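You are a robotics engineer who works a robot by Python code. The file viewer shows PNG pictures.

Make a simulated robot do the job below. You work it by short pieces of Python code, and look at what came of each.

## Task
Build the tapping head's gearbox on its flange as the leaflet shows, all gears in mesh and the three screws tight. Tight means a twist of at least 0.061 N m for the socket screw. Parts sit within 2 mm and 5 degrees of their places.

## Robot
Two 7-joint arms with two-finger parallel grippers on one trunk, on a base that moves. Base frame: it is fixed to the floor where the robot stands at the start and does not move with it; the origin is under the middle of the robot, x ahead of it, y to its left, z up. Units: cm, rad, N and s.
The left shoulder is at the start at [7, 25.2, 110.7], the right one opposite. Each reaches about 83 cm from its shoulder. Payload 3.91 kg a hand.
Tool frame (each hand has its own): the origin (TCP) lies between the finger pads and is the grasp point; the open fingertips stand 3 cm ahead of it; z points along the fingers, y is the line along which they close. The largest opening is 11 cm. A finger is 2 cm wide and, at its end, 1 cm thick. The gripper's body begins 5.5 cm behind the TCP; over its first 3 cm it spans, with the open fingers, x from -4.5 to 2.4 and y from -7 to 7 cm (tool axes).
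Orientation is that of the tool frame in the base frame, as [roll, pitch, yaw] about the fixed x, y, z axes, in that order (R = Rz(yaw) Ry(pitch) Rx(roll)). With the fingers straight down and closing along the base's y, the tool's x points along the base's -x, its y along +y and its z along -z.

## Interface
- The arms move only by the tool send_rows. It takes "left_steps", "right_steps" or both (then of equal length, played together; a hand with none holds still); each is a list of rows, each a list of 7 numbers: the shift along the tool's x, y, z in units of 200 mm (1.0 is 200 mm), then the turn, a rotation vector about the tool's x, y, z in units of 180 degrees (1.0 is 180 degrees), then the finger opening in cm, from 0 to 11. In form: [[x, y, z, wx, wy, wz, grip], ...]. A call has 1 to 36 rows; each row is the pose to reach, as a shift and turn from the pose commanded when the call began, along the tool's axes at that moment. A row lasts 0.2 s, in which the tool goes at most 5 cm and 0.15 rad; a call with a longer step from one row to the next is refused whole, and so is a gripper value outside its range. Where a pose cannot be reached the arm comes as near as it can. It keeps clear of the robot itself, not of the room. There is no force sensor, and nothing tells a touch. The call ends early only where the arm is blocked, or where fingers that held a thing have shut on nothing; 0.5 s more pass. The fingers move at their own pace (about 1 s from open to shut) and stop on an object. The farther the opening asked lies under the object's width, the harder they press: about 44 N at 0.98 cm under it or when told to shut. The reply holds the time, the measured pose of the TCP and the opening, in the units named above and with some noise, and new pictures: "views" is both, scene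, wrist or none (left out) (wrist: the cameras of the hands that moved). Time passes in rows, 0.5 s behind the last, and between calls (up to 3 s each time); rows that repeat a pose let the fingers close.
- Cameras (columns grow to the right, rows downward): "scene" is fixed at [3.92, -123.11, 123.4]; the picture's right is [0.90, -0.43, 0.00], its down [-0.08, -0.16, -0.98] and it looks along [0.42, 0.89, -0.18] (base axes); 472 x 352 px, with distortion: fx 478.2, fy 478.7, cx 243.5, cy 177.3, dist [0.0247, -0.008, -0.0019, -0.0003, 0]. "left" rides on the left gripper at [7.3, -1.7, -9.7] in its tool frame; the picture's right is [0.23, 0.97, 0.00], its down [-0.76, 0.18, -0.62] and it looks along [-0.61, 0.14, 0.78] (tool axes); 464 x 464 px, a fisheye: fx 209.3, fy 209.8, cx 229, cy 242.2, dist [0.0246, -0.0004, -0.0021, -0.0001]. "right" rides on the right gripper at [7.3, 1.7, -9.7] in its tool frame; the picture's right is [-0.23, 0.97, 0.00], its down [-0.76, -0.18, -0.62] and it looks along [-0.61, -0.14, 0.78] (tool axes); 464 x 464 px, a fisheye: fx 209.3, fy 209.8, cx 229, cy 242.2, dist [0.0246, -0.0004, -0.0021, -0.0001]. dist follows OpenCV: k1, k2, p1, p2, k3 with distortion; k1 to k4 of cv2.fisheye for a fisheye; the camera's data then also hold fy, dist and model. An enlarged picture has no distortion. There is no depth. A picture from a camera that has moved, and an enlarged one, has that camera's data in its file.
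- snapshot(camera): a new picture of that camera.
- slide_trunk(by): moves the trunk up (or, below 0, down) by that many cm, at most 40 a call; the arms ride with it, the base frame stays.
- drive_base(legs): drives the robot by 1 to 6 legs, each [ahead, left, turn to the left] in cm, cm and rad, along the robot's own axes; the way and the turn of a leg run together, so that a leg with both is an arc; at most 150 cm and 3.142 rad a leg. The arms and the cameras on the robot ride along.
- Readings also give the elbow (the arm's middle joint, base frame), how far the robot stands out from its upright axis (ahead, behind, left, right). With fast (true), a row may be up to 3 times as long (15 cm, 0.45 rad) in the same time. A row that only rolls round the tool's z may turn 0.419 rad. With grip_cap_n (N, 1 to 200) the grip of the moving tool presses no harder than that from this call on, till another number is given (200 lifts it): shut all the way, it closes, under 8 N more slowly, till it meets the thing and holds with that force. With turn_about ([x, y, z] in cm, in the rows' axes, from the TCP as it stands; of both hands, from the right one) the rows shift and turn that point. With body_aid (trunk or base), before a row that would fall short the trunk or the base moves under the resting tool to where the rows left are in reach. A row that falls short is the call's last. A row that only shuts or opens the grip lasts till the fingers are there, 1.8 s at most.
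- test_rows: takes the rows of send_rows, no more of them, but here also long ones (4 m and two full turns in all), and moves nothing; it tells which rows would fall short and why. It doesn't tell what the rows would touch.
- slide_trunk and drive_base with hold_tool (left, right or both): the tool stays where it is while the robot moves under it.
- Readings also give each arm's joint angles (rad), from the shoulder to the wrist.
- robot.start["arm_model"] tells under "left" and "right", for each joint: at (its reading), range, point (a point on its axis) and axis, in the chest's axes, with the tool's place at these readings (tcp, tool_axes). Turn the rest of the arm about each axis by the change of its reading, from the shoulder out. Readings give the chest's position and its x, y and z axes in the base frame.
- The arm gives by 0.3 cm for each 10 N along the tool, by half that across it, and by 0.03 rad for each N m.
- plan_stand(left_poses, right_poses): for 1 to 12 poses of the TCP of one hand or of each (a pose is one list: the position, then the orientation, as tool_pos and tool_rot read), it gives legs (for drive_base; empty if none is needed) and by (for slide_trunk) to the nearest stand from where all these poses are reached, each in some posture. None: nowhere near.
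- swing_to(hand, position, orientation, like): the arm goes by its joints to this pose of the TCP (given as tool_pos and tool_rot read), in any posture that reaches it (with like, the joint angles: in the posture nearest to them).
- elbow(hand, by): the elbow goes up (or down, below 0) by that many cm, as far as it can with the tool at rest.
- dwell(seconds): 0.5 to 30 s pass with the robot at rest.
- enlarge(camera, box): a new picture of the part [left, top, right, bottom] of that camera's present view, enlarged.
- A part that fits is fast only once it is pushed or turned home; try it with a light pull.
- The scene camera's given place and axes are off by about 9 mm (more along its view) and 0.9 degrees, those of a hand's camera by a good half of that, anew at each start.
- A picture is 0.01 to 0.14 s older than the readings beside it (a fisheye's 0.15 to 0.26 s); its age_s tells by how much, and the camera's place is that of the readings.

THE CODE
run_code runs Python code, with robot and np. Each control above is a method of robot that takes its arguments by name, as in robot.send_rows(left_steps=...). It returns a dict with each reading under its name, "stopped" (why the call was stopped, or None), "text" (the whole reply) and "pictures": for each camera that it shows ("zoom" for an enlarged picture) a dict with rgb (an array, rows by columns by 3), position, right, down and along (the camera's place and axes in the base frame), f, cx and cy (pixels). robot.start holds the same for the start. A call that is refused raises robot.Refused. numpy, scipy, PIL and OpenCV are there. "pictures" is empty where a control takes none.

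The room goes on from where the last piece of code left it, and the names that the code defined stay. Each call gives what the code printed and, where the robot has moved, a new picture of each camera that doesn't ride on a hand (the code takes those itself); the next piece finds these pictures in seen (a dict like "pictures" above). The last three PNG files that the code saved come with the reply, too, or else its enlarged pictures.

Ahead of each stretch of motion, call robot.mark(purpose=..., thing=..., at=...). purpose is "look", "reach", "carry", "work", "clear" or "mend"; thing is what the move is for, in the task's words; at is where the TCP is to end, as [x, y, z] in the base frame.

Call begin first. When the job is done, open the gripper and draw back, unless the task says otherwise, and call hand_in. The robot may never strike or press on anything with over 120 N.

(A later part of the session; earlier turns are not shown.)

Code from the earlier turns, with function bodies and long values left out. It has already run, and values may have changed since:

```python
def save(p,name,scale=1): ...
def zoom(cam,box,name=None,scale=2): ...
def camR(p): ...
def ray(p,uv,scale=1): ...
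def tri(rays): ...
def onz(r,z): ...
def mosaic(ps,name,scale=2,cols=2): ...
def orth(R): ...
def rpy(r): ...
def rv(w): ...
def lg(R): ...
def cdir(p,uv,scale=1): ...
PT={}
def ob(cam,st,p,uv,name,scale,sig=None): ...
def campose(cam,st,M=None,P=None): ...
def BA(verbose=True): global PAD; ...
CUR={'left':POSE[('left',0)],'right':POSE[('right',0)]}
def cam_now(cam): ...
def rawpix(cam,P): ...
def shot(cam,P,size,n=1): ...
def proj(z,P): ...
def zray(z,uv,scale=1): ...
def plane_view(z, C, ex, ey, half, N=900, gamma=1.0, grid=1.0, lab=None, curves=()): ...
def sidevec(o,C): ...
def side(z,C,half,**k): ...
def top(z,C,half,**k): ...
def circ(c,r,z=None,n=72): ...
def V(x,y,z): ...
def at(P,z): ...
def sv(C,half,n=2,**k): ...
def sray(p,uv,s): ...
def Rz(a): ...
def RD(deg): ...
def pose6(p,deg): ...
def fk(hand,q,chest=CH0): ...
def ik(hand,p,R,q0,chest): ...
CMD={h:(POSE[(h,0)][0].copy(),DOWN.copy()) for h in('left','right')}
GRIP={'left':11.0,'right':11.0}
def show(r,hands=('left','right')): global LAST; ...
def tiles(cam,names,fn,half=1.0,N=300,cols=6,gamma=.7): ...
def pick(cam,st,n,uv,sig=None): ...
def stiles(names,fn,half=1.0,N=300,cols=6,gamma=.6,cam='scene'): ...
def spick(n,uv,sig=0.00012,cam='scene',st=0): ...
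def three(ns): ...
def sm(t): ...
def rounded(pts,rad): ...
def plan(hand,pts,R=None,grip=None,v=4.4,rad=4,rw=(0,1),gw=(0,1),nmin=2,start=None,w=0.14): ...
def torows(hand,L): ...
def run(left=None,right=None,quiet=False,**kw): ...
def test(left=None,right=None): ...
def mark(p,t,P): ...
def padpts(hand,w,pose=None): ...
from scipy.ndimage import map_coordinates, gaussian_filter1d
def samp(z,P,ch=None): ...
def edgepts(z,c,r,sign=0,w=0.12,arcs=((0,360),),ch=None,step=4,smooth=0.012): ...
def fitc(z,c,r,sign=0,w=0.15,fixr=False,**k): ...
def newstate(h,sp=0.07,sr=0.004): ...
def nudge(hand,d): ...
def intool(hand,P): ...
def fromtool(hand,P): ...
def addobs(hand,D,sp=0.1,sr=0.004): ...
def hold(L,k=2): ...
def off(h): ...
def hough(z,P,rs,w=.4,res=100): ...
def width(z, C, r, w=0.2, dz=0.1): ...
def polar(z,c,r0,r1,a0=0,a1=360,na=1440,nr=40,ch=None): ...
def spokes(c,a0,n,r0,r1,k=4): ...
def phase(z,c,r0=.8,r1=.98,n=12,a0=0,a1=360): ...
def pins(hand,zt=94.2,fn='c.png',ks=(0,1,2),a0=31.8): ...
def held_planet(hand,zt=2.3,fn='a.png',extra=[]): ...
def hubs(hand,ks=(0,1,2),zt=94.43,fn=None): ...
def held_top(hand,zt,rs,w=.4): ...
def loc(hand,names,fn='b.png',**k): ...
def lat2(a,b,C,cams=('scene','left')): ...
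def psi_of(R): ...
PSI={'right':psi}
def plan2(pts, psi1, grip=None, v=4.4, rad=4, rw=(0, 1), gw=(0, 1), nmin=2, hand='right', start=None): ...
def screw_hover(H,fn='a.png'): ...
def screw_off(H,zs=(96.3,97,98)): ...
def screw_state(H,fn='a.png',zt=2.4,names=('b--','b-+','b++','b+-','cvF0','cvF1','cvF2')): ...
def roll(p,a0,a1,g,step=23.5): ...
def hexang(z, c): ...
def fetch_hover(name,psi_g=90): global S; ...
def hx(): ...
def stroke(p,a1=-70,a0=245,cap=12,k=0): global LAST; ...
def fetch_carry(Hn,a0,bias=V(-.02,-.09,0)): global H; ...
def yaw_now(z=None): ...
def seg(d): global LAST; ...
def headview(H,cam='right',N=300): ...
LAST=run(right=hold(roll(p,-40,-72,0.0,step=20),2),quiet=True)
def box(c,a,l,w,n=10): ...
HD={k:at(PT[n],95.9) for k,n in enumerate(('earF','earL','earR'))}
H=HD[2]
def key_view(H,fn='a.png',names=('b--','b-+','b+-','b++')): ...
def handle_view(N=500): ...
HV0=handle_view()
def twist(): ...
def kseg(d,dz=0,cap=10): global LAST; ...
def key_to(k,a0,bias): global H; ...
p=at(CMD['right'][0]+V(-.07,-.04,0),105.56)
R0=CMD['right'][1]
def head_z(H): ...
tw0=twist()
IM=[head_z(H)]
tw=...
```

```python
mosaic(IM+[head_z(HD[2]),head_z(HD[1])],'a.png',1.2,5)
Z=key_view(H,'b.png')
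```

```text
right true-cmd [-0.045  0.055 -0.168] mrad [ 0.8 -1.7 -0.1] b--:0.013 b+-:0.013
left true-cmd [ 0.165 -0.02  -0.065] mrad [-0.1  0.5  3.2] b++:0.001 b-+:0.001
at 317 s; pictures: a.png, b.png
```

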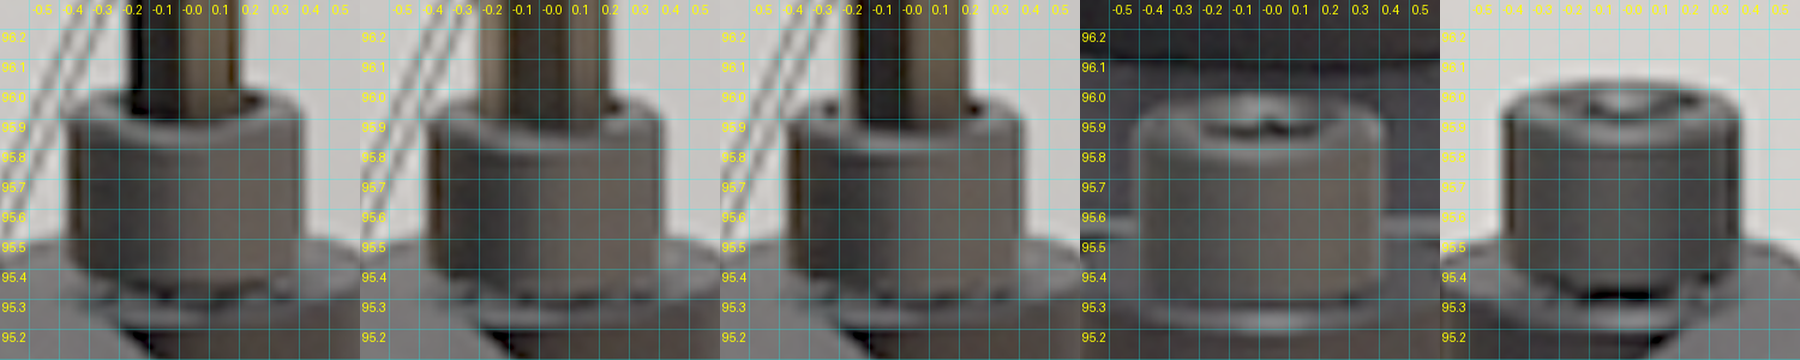

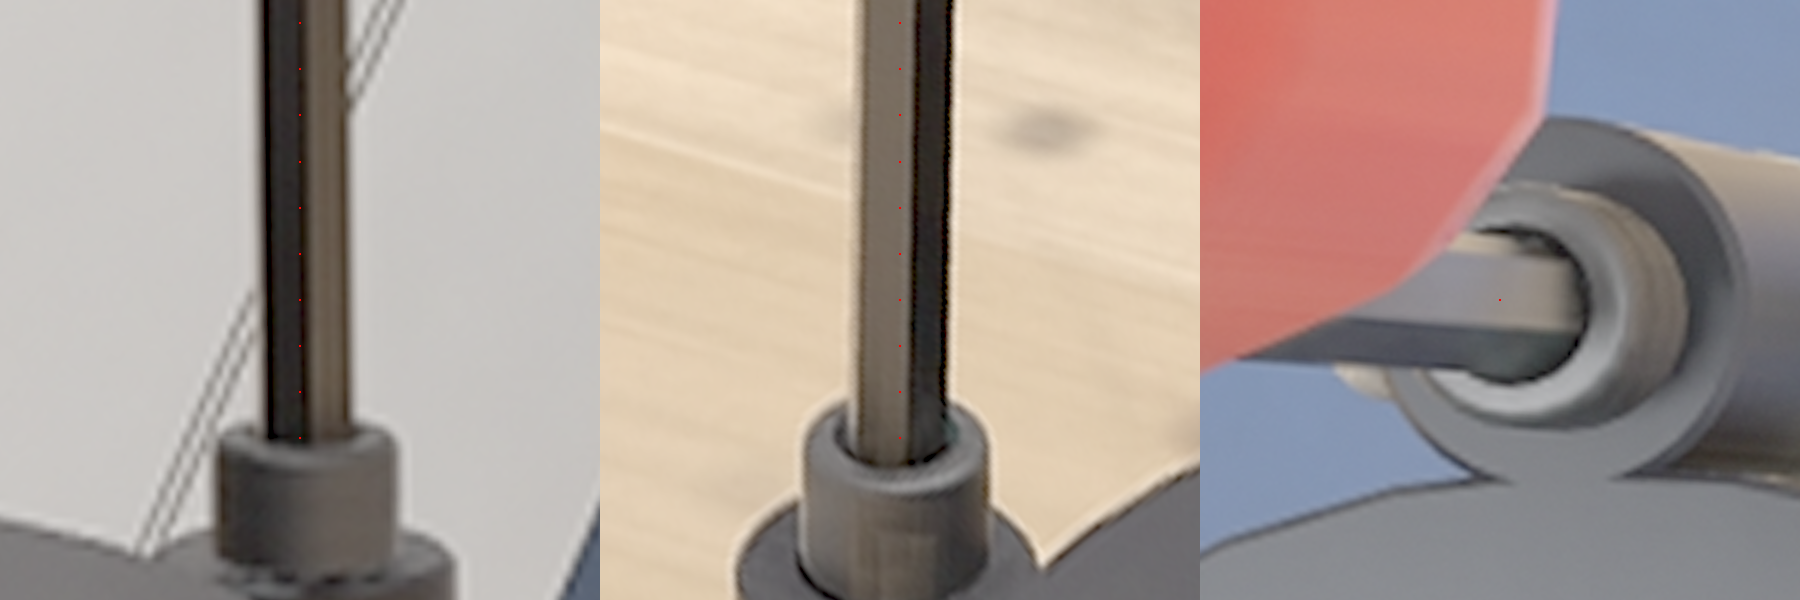

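```python
def kstep(d,cap=10):
    global LAST
    a0=PSI['right']; p=CMD['right'][0]
    LAST=run(right=[(p,RD(a0-d),0.0)],quiet=True,grip_cap_n=cap); PSI['right']=a0-d
    tw=twist(); y=yaw_now(); print('psi',round(a0-d,1),'t',LAST['time'],'grip',LAST['right_grip_width'],'handle',tw,'yaw lag',y,LAST['stopped']); return tw,y.mean()
mark('work','screw',p)
for i in range(16):
    tw,y=kstep(8)
    if tw<-.955 or y>8 or LAST['right_grip_width']>1.79 or LAST['stopped']: break
mosaic([head_z(H),head_z(HD[2])],'a.png',1.2,2)
```

```text
psi 91 t 317.7 grip 1.76 handle -1.204 yaw lag [ 1.3  2.2 -1.2] None
at 318 s; pictures: scene, a.png
```

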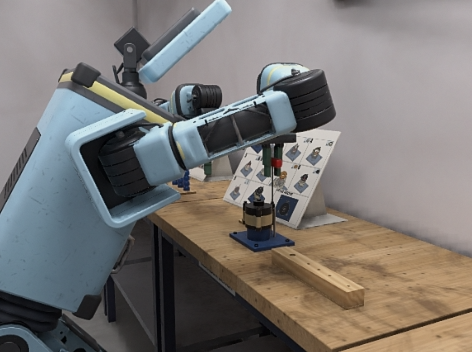

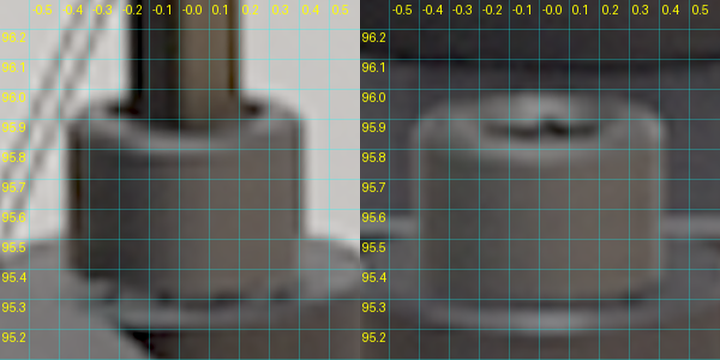

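```python
def twist(detail=False):
    z=shot('right',fromtool('right',V(1.5,-.9,-1.0)),5); t=np.arange(-1.5,-.4,.003); out=[]; xs=np.arange(1.2,3.01,.2)
    for x in xs:
        p,R=CUR['right']; P=p+np.stack([0*t+x,t,0*t-1.0],-1)@R.T
        r,g=samp(z,P,(1,0,0)),samp(z,P,(0,1,0)); q=gaussian_filter1d((r-g)/(r+g+1),2)
        k=np.where(q>.25)[0][0]; gg=np.abs(gaussian_filter1d(g,4,order=1)); lo=max(k-18,0); out.append(t[lo+gg[lo:k+8].argmax()])
    if detail: print(np.round(out,3))
    return round(float(np.median(out[-5:])),3)
print(twist(True)); mosaic([HV0,handle_view()],'b.png',1.3,2)
```

```text
[-0.909 -0.894 -0.93  -0.924 -0.888 -0.921 -0.888 -0.915 -0.912 -0.879]
-0.912
at 318 s; pictures: b.png
```

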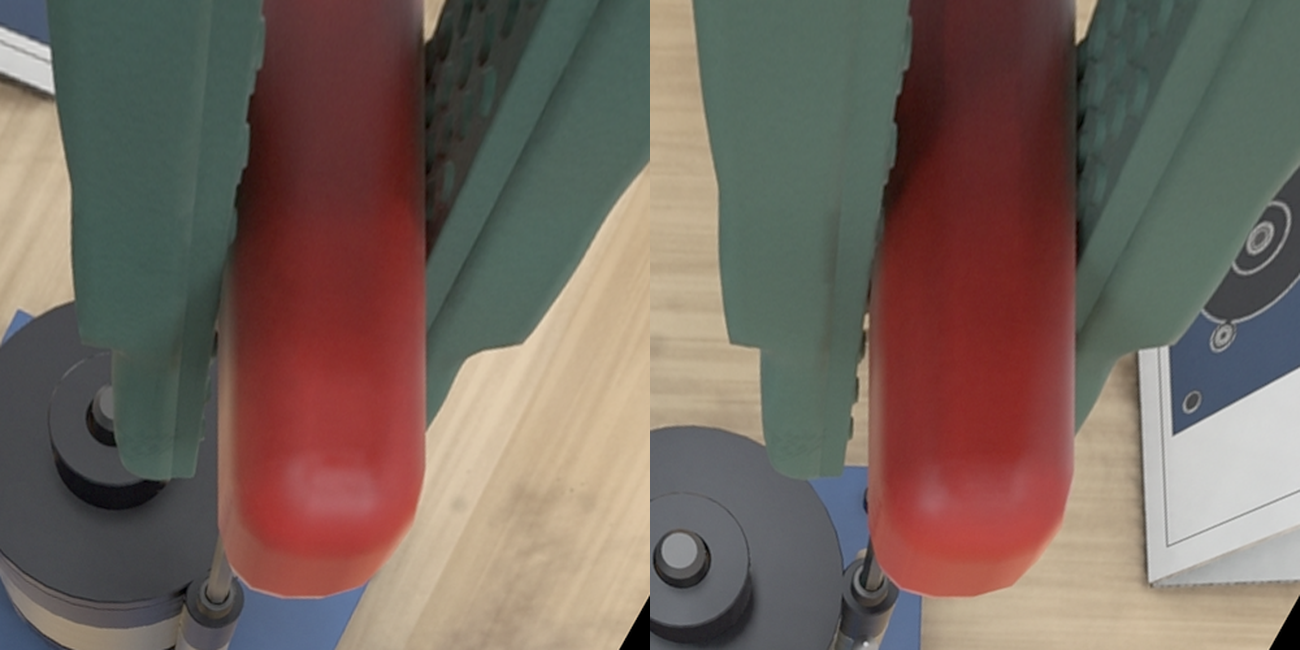

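```python
def twist():
    z=shot('right',fromtool('right',V(1.3,-.9,-1.0)),5); t=np.arange(-1.5,-.4,.004); xs=np.arange(-.6,3.11,.1)
    p,R=CUR['right']; X,T=np.meshgrid(xs,t,indexing='ij'); P=p+np.stack([X,T,0*T-1.0],-1)@R.T
    G=np.sqrt(sum(gaussian_filter1d(np.log(samp(z,P,ch)+10),2,axis=1,order=1)**2 for ch in np.eye(3))); G=np.sqrt(G)
    best=(0,0,0)
    for s in np.radians(np.arange(-8,4,.1)):
        y0=np.arange(-1.1,-.75,.004); k=(y0[:,None]+s*xs[None]-t[0])/.004
        sc=map_coordinates(G,[np.broadcast_to(np.arange(len(xs)),k.shape),k],order=1).sum(1)
        if sc.max()>best[0]: best=(sc.max(),y0[sc.argmax()],s)
    return round(float(-np.degrees(best[2])),2)
tw0=twist(); print(tw0,twist())
mark('work','screw',p)
for i in range(16):
    tw,y=kstep(8)
    if tw-tw0>.6 or y>8 or LAST['right_grip_width']>1.79 or LAST['stopped']: break
mosaic([head_z(H),head_z(HD[2])],'a.png',1.2,2); mosaic([HV0,handle_view()],'b.png',1,2)
```

```text
-0.3 -0.3
psi 83 t 318.3 grip 1.76 handle -0.3 yaw lag [-5.  -3.  -4.9] None
psi 75 t 318.9 grip 1.75 handle -0.4 yaw lag [-7.4 -3.8 -6.6] None
psi 67 t 319.5 grip 1.75 handle -0.5 yaw lag [-0.8  3.3 -1.1] None
psi 59 t 320.0 grip 1.75 handle -0.5 yaw lag [3.8 5.2 1.7] None
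psi 51 t 320.5 grip 1.75 handle -0.5 yaw lag [-2.5  1.5 -0.7] None
psi 43 t 321.0 grip 1.75 handle -0.5 yaw lag [3.1 5.4 2.8] None
psi 35 t 321.5 grip 1.75 handle -0.5 yaw lag [-0.3  0.9 -0.6] None
psi 27 t 322.1 grip 1.75 handle -0.5 yaw lag [3.4 3.8 3.3] None
psi 19 t 322.6 grip 1.75 handle -0.5 yaw lag [ 1.  -0.4 -0.6] None
psi 11 t 323.1 grip 1.75 handle -0.4 yaw lag [-2.4 -1.8 -5. ] None
psi 3 t 323.6 grip 1.75 handle -0.5 yaw lag [-2.8 -0.8 -2.5] None
psi -5 t 324.3 grip 1.75 handle -0.4 yaw lag [-1.3  0.3 -1.4] None
psi -13 t 324.8 grip 1.75 handle -0.5 yaw lag [ 0.3  0.6 -0.8] None
psi -21 t 325.4 grip 1.76 handle -0.3 yaw lag [-3.1 -0.4 -1.7] None
psi -29 t 326.0 grip 1.76 handle -0.3 yaw lag [ 2.6  2.5 -0.1] None
psi -37 t 326.6 grip 1.75 handle 0.0 yaw lag [-0.8  1.5 -2. ] None
at 327 s; pictures: scene, a.png, b.png
```

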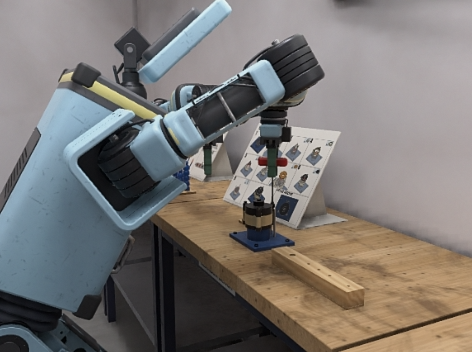

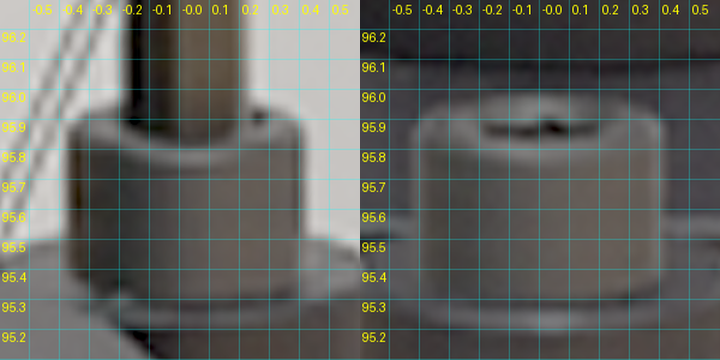

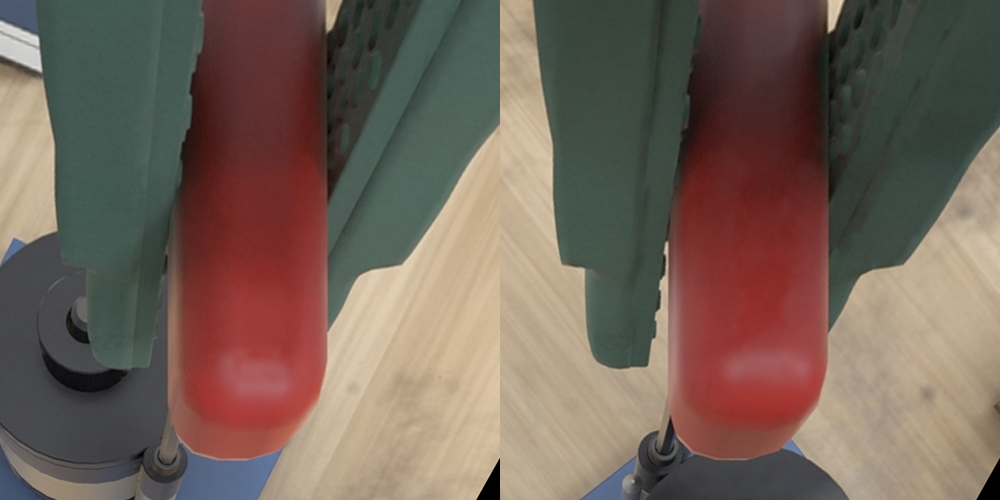

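```python
mark('work','screw',p)
for i in range(7):
    tw,y=kstep(7)
    if tw>.7 or y>9 or LAST['right_grip_width']>1.79 or LAST['stopped']: break
mosaic([head_z(H),head_z(HD[2])],'a.png',1.2,2); mosaic([HV0,handle_view()],'b.png',1,2)
```

```text
psi -44 t 327.2 grip 1.76 handle 0.1 yaw lag [3.3 5.  3.2] None
psi -51 t 327.8 grip 1.76 handle 0.1 yaw lag [-1.5  3.3 -0. ] None
psi -58 t 328.4 grip 1.76 handle 0.4 yaw lag [0.7 4.2 2.1] None
psi -65 t 328.9 grip 1.76 handle 0.5 yaw lag [4.9 5.2 3.5] None
psi -72 t 329.4 grip 1.76 handle 0.7 yaw lag [3.  6.5 2.4] None
psi -79 t 330.1 grip 1.75 handle 1.2 yaw lag [ 2.2  4.3 -0.3] None
at 330 s; pictures: scene, a.png, b.png
```

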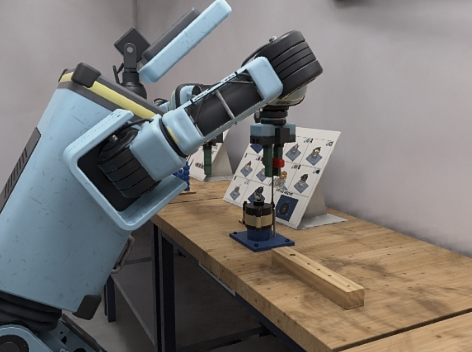

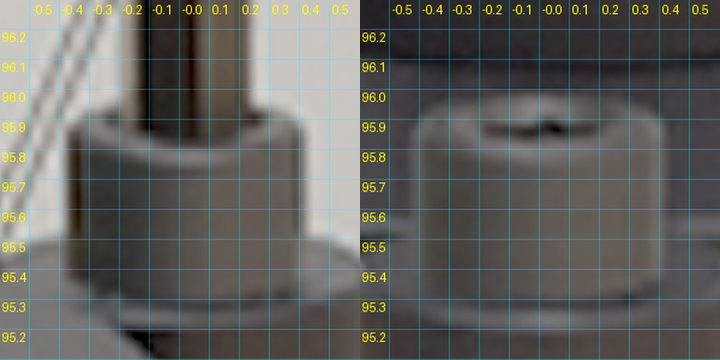

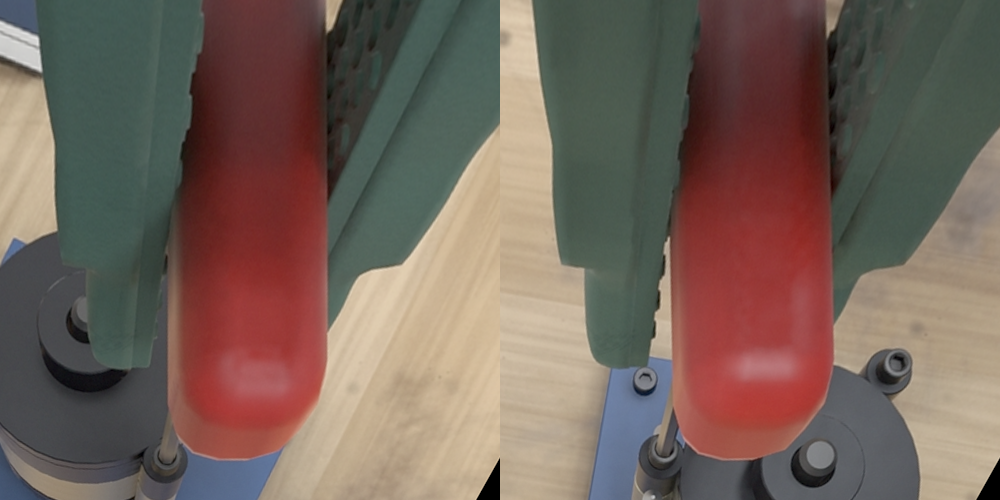

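```python
mark('work','screw',p)
tw,y=kstep(8); show(LAST,['right'])
```

```text
psi -87 t 330.7 grip 1.75 handle 1.7 yaw lag [4.8 5.5 4.5] None
right t 330.7 cmd [ 60.651 -18.065 105.56 ] read-cmd [ 0.049  0.065 -0.01 ] rot mrad [-2.  -0.7  4.8] grip 1.75 q [2.733, 0.401, -1.948, 1.803, 2.138, -1.372, 2.738]
chest [20.4, -10.03, 111.73] [15.35, -9.98, -0.002]
  >> right joints allow a turn about the tool's z of: [0.349, -5.934]
at 331 s; pictures: scene, 1318_zoom.png, 1319_zoom.png
```

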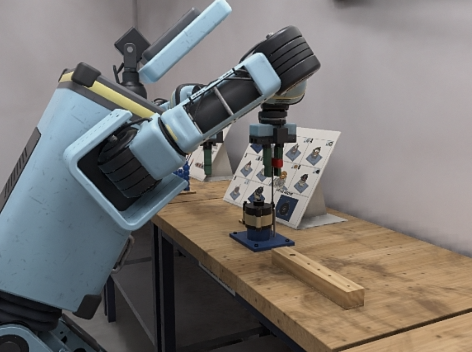

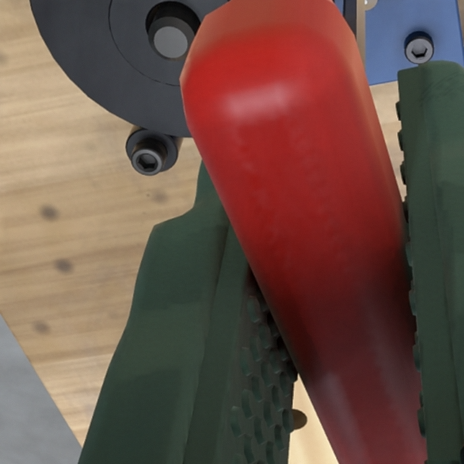

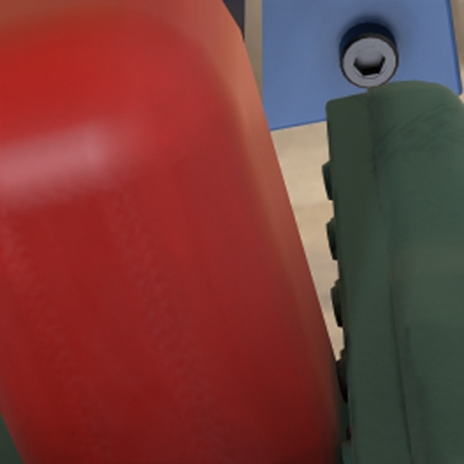

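```python
p=CMD['right'][0]; a=PSI['right']+7
H=HD[1]; T=at(H,106.3)+V(-.09,-.1,0)
L=[(p,RD(a),0.0),(p+V(0,0,.4),RD(a+1),0.0),(p+V(0,0,1.0),RD(a+2),0.0)]
L+=plan2([at(p,108),at(T,108),T],30,rad=1,rw=(0,1),start=(L[-1][0],a+2,0.0))
L+=roll(T,30,262,0.0)
mark('carry','hex key',at(H,105.6)); run(right=hold(L,2),grip_cap_n=10); PSI['right']=262
Z=key_view(H); print(twist())
mosaic([headview(PT['cvF%d'%k],'left',400) for k in range(3)],'b.png',1,3)
```

```text
rows 31
right t 337.3 cmd [ 54.576 -14.774 106.3  ] read-cmd [ 0.024 -0.006  0.11 ] rot mrad [ 1.6 -2.8 -3.2] grip 1.75 q [2.271, 0.37, -1.318, 1.948, 1.857, -1.796, -2.943]
chest [20.3, -10.12, 111.69] [15.35, -9.98, -0.002]
  >> right joints allow a turn about the tool's z of: [6.283, 0.0]
right true-cmd [ 0.02   0.011 -0.054] mrad [ 1.  -1.4 -3.1] b-+:0.006 b+-:0.023 b++:0.018
left true-cmd [ 0.159 -0.022 -0.076] mrad [-0.1  0.7  3.4] b++:0.003 b-+:0.003
0.1
at 337 s; pictures: scene, a.png, b.png
```

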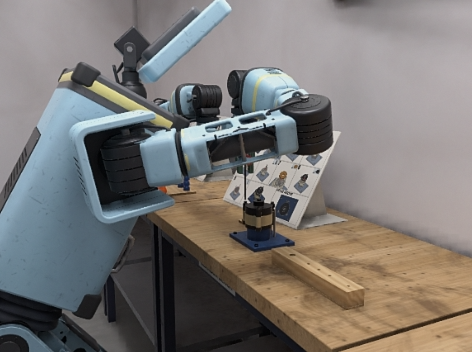

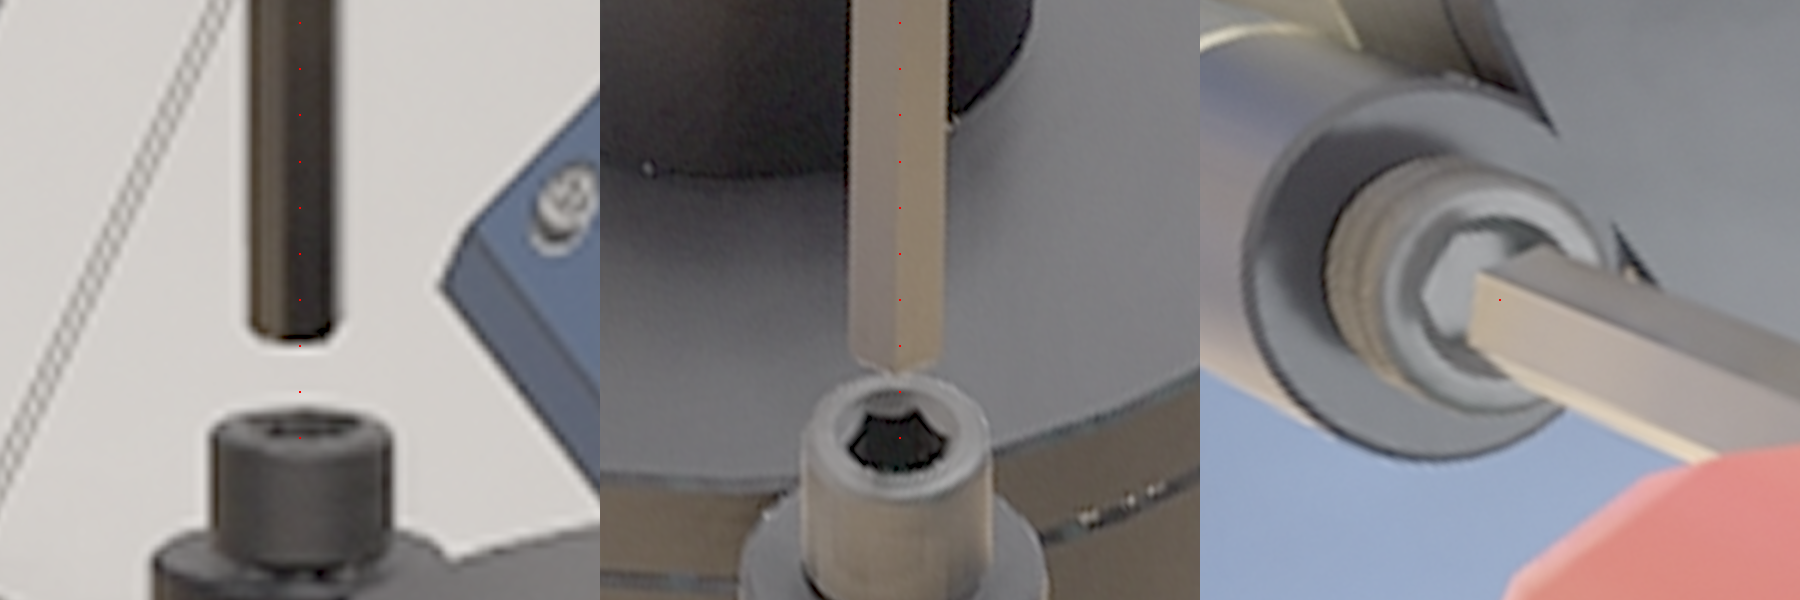

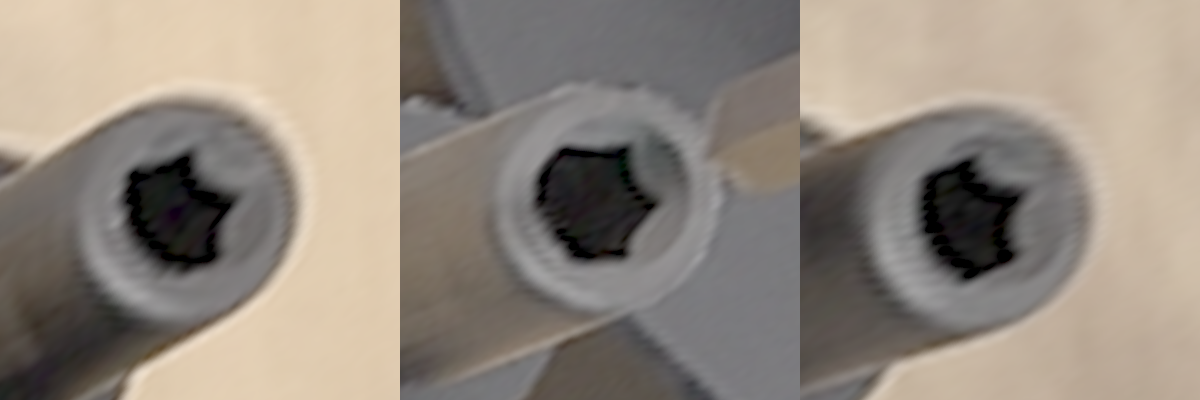

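```python
print(CMD['right'], PSI, GRIP, H)
key_view(H)
```

```text
(array([ 54.576, -14.774, 106.3  ]), array([[ 0.139,  0.99 ,  0.   ],
       [ 0.99 , -0.139,  0.   ],
       [ 0.   ,  0.   , -1.   ]])) {'right': 262} {'left': 5.2, 'right': 0.0} [ 54.666 -14.674  95.9  ]
right true-cmd [ 0.02   0.013 -0.053] mrad [ 0.9 -1.4 -3.2] b-+:0.005 b+-:0.022 b++:0.016
left true-cmd [ 0.162 -0.027 -0.083] mrad [-0.1  0.7  3.4] b++:0.003 b-+:0.003
at 337 s; pictures: a.png
```

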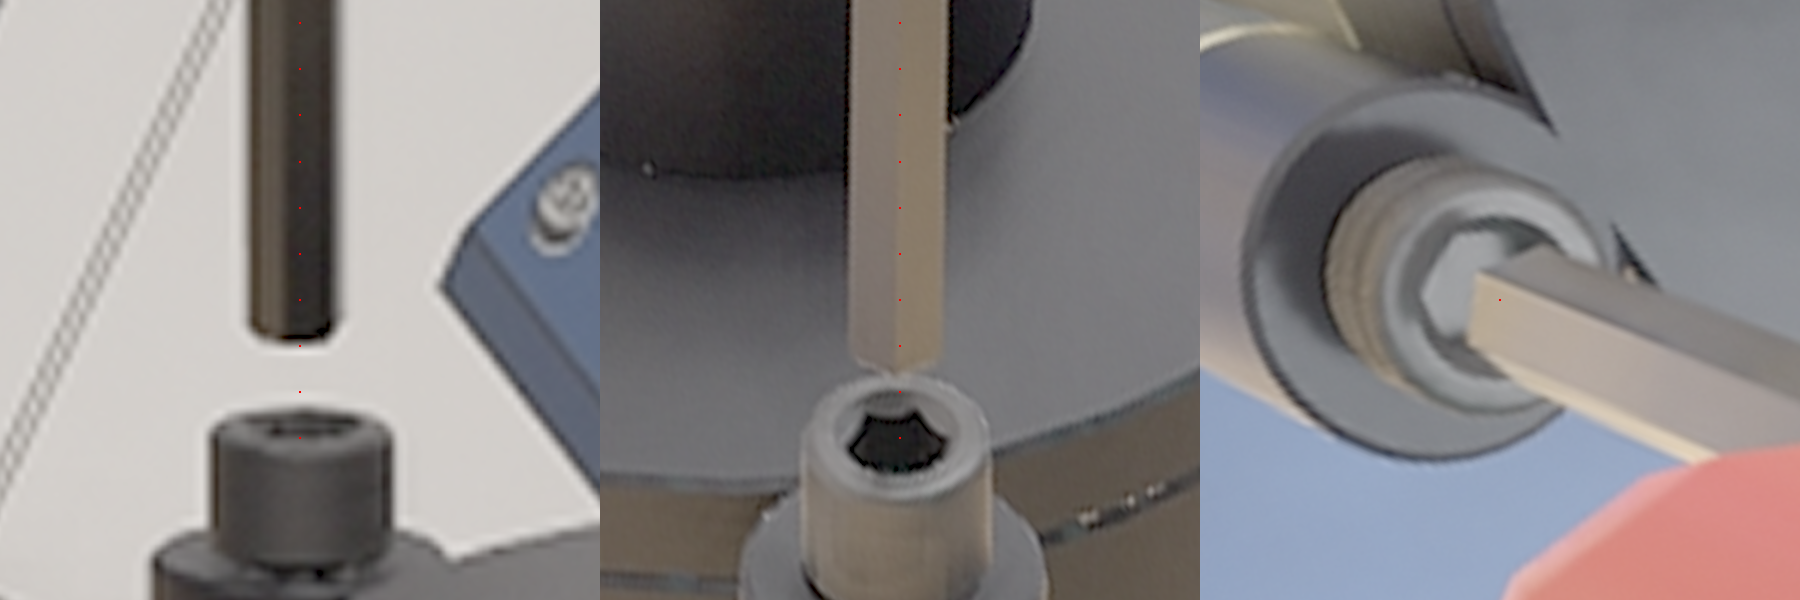

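```python
p=CMD['right'][0]
mark('work','hex key in the left socket screw',at(p,105.56))
L=[(at(p,z),RD(262),0.0) for z in (106.05,105.75,105.56)]
LAST=run(right=hold(L,1),grip_cap_n=10)
key_view(H); print(twist(), yaw_now())
```

```text
rows 4
right t 338.3 cmd [ 54.576 -14.774 105.56 ] read-cmd [ 0.004 -0.056  0.06 ] rot mrad [-0.2 -1.6 -3.2] grip 1.74 q [2.257, 0.374, -1.325, 1.957, 1.843, -1.789, -2.939]
chest [20.3, -10.12, 111.69] [15.35, -9.98, -0.002]
  >> right joints allow a turn about the tool's z of: [6.283, 0.0]
right true-cmd [0.047 0.007 0.087] mrad [ 0.1 -0.8 -3.9] b-+:0.001 b+-:0.024 b++:0.021
left true-cmd [ 0.163 -0.045 -0.062] mrad [-0.1  0.6  3.3] b++:0.001 b-+:0.001
0.1 [-3.2 -0.7 -4. ]
at 338 s; pictures: scene, a.png
```

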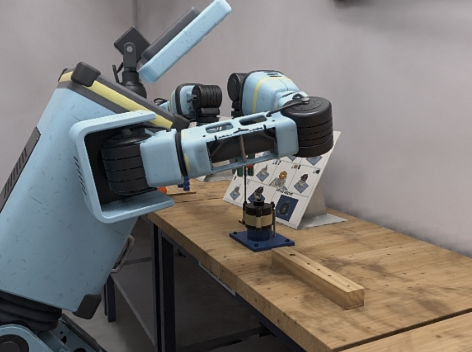

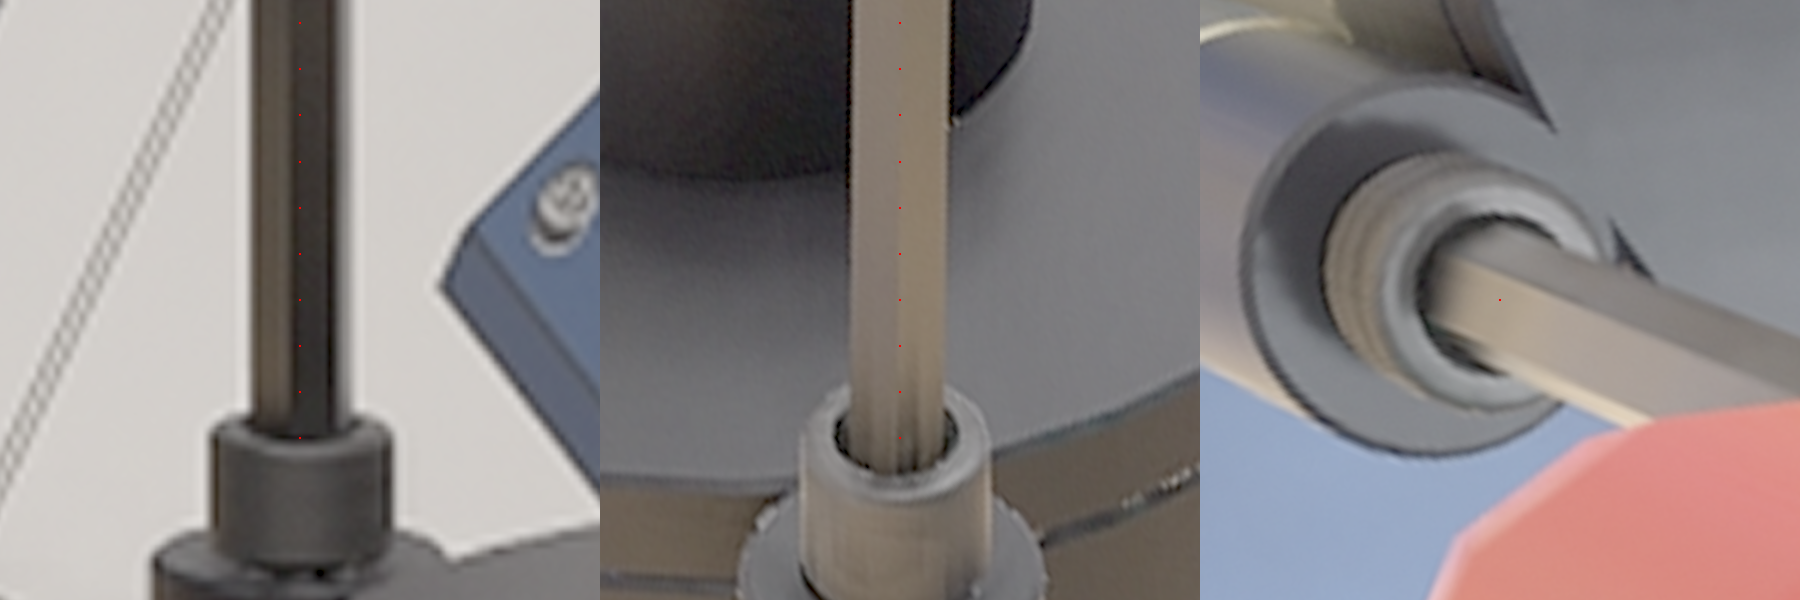

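```python
mark('work','left socket screw',at(CMD['right'][0],105.5))
kseg(200,dz=-0.06)
key_view(H)
```

```text
psi 62 t 340.9 grip 1.74 handle -0.4 yaw lag [-2.5 -1.5 -3. ] pos [0.064 0.104 0.08 ] None
right true-cmd [ 0.016  0.013 -0.072] mrad [ 0.5 -0.2 -1.7] b--:0.028 b-+:0.019 b+-:0.026
left true-cmd [ 0.143 -0.014 -0.039] mrad [-0.1  0.6  3.4] b++:0.003 b-+:0.002
at 341 s; pictures: scene, a.png
```

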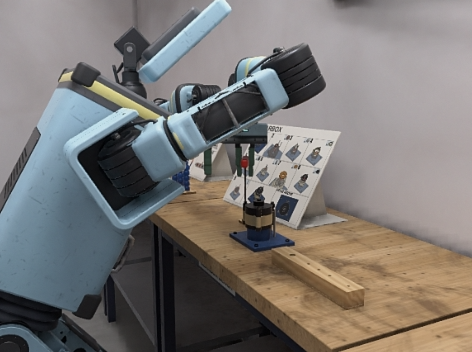

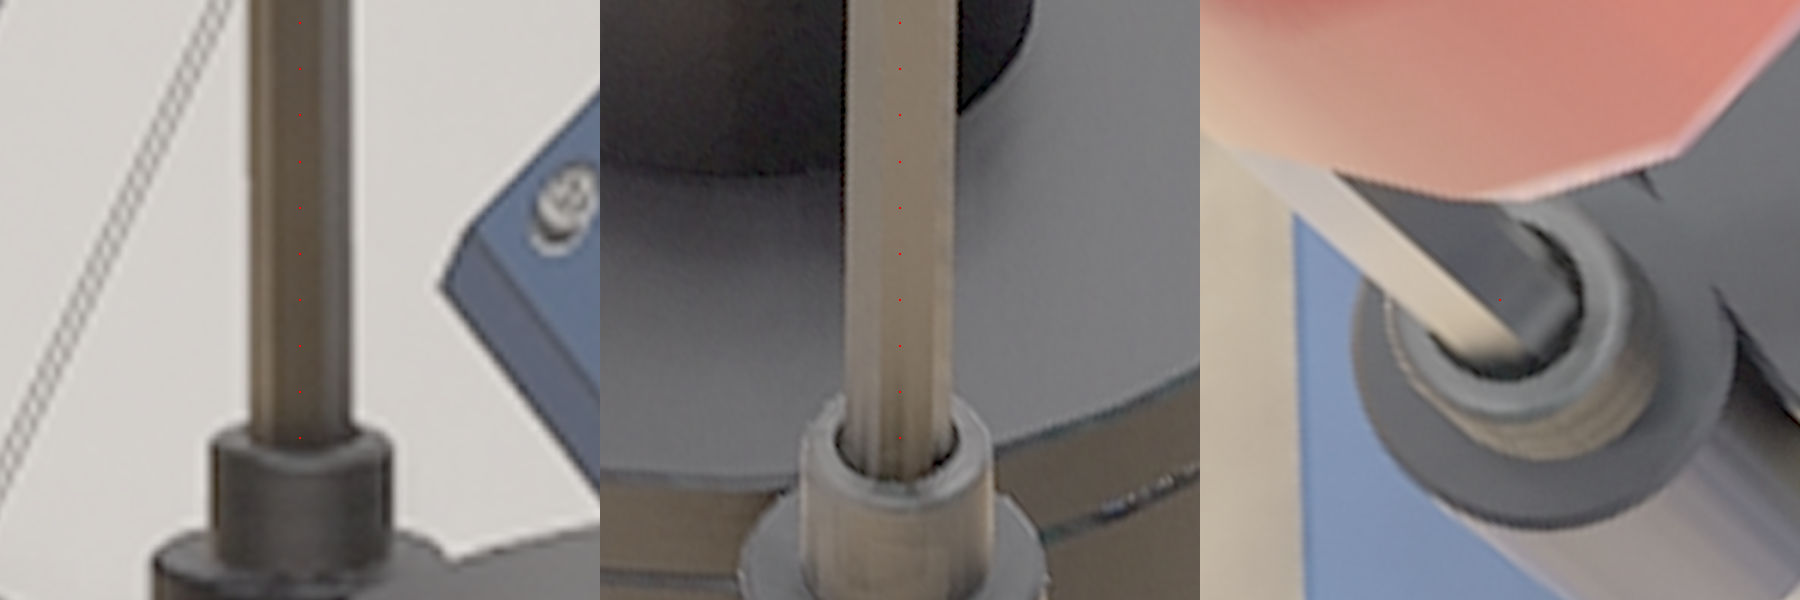

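```python
tw=kseg(50)
while tw<0.3 and PSI['right']>-45:
    tw=kseg(28 if tw<0 else 18)
key_view(H)
```

```text
psi 12 t 342.2 grip 1.74 handle -0.2 yaw lag [-7.8 -5.8 -8. ] pos [0.094 0.074 0.06 ] None
psi -16 t 343.3 grip 1.75 handle 0.2 yaw lag [5.7 4.9 5.3] pos [0.084 0.104 0.06 ] None
psi -34 t 344.3 grip 1.75 handle 0.9 yaw lag [6.8 9.3 7.6] pos [ 0.004  0.074 -0.05 ] None
right true-cmd [0.04  0.139 0.002] mrad [1.3 0.9 7.8] b--:0.022 b-+:0.018 b++:0.008
left true-cmd [ 0.158 -0.021 -0.046] mrad [-0.1  0.6  3.3] b++:0.002 b-+:0.002
at 344 s; pictures: scene, a.png
```

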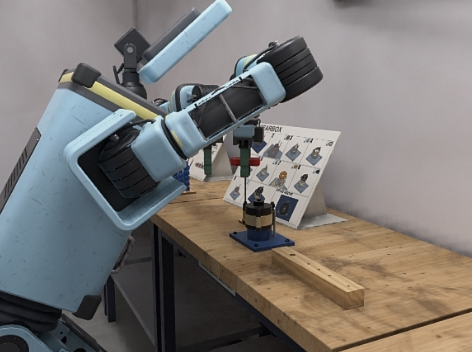

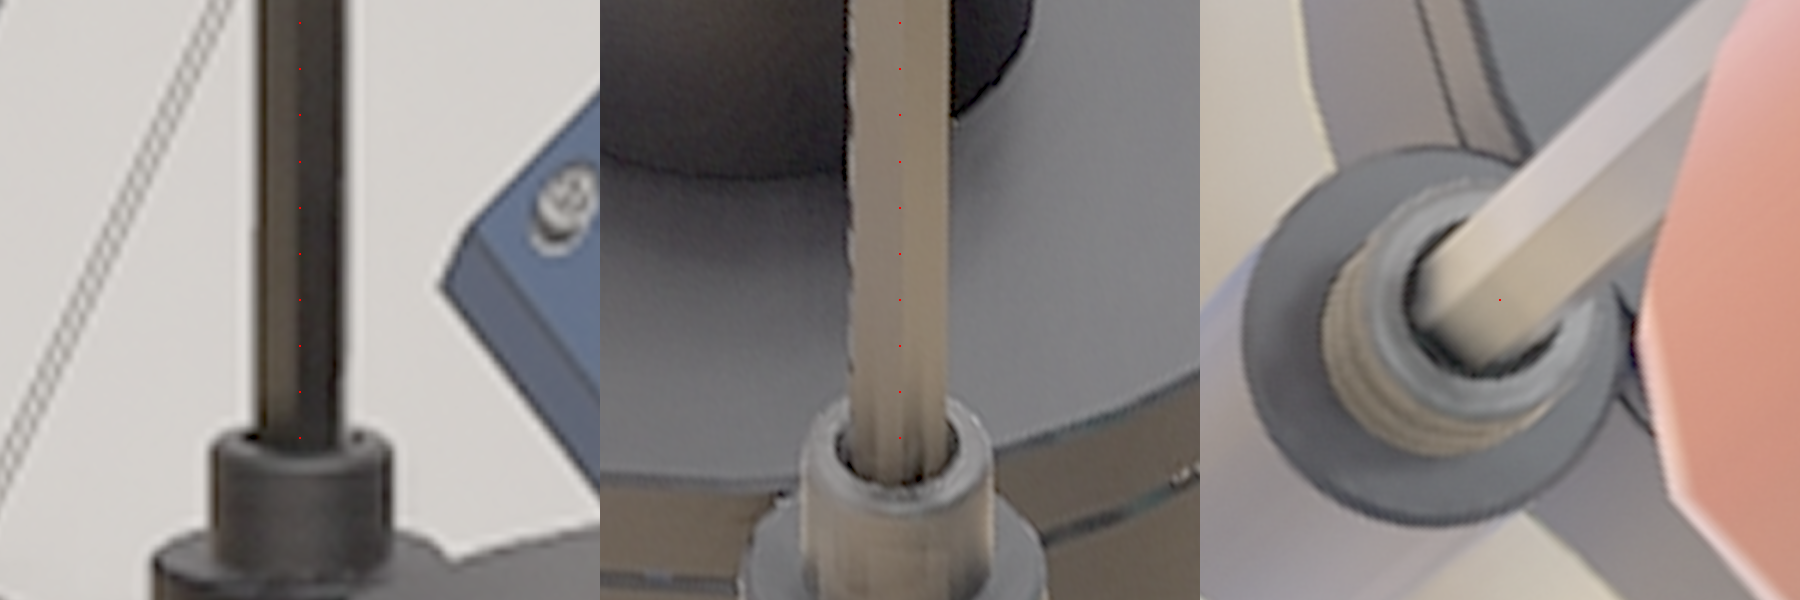

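```python
for i in range(3):
    tw,y=kstep(8)
    if tw>=1.45: break
key_view(H)
```

```text
psi -42 t 344.9 grip 1.76 handle 1.0 yaw lag [5.4 9.4 7.9] None
psi -50 t 345.4 grip 1.75 handle 1.4 yaw lag [6.1 7.3 8.1] None
psi -58 t 346.0 grip 1.77 handle 2.3 yaw lag [6.7 9.1 8.5] None
right true-cmd [0.02  0.227 0.666] mrad [ 2.7 -0.3 32.2] b-+:0.010 b++:0.011
left true-cmd [ 0.154 -0.024 -0.059] mrad [-0.1  0.6  3.3] b++:0.001 b-+:0.001
at 346 s; pictures: scene, a.png
```

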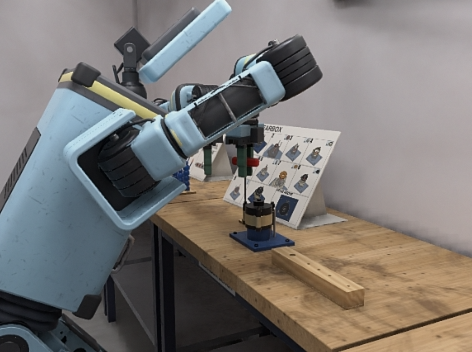

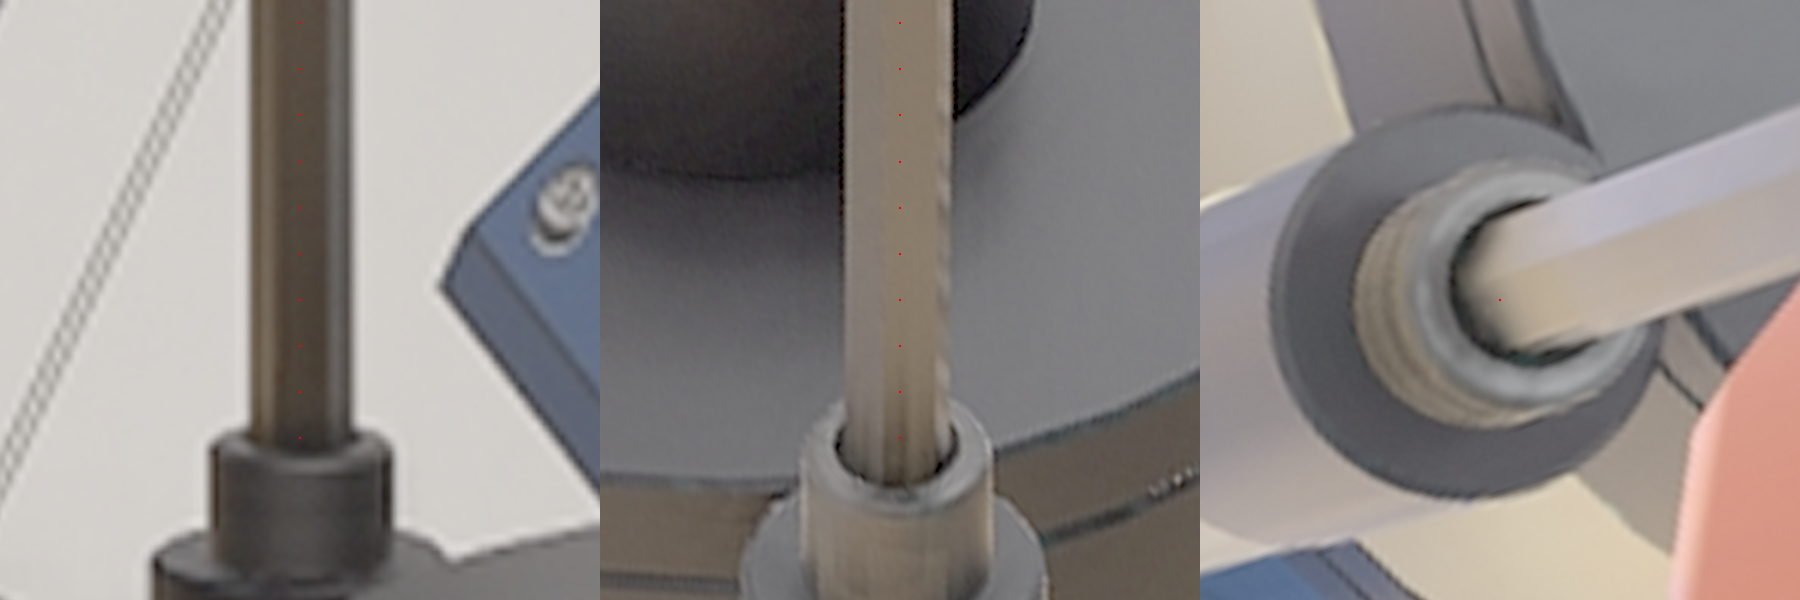

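```python
key_to(2,-6,V(0,-0.05,0))
key_view(H); print(twist(),yaw_now())
```

```text
rows 12
right t 348.4 cmd [ 54.895 -21.656 106.45 ] read-cmd [-0.015 -0.114  0.04 ] rot mrad [-1.6  0.2  1.1] grip 1.73 q [2.548, 0.606, -1.623, 2.051, 2.011, -1.587, 1.538]
chest [20.43, -10.03, 111.82] [15.35, -9.98, -0.002]
  >> right joints allow a turn about the tool's z of: [1.571, -4.538]
right true-cmd [-0.064 -0.063 -0.048] mrad [-0.   0.8 -3. ] b--:0.015 b-+:0.025 b+-:0.078 b++:0.006
left true-cmd [ 0.155 -0.039 -0.083] mrad [-0.1  0.5  4.2] b++:0.001 b-+:0.001
0.2 [1.1 2.  1.3]
at 348 s; pictures: scene, a.png
```

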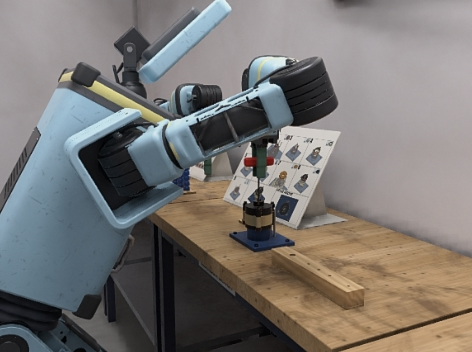

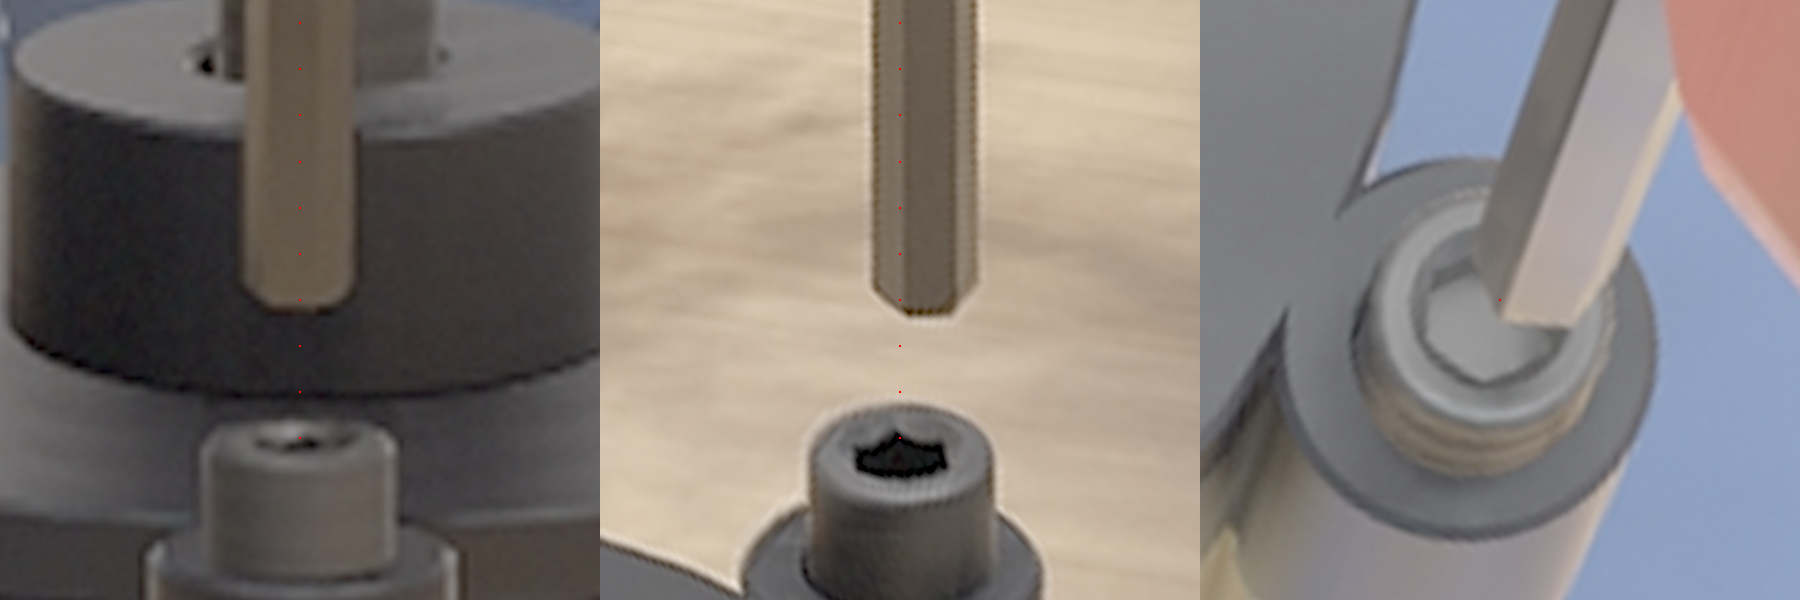

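```python
d=lat2(-1/231,23/231,H); print(d)
```

```text
[-0.066 -0.12   0.   ]
at 348 s; pictures: none, as the robot has not moved
```

```python
p=CMD['right'][0]-0.65*d
mark('work','hex key in the right socket screw',at(p,105.5))
LAST=run(right=hold([(at(p,106.15),RD(-6),0.0)],1),grip_cap_n=10)
key_view(H)
```

```text
rows 2
right t 348.9 cmd [ 54.938 -21.578 106.15 ] read-cmd [-0.048 -0.122 -0.03 ] rot mrad [-1.4  2.2 -0.9] grip 1.73 q [2.543, 0.6, -1.627, 2.049, 2.004, -1.581, 1.541]
chest [20.45, -10.02, 111.82] [15.35, -9.98, -0.002]
  >> right joints allow a turn about the tool's z of: [1.571, -4.538]
right true-cmd [-0.043 -0.08   0.17 ] mrad [-1.4  1.2 -0.2] b--:0.014 b-+:0.009 b+-:0.250 b++:0.027
left true-cmd [ 0.162 -0.038 -0.057] mrad [-0.1  0.6  3.3] b++:0.001 b-+:0.001
at 349 s; pictures: scene, a.png
```

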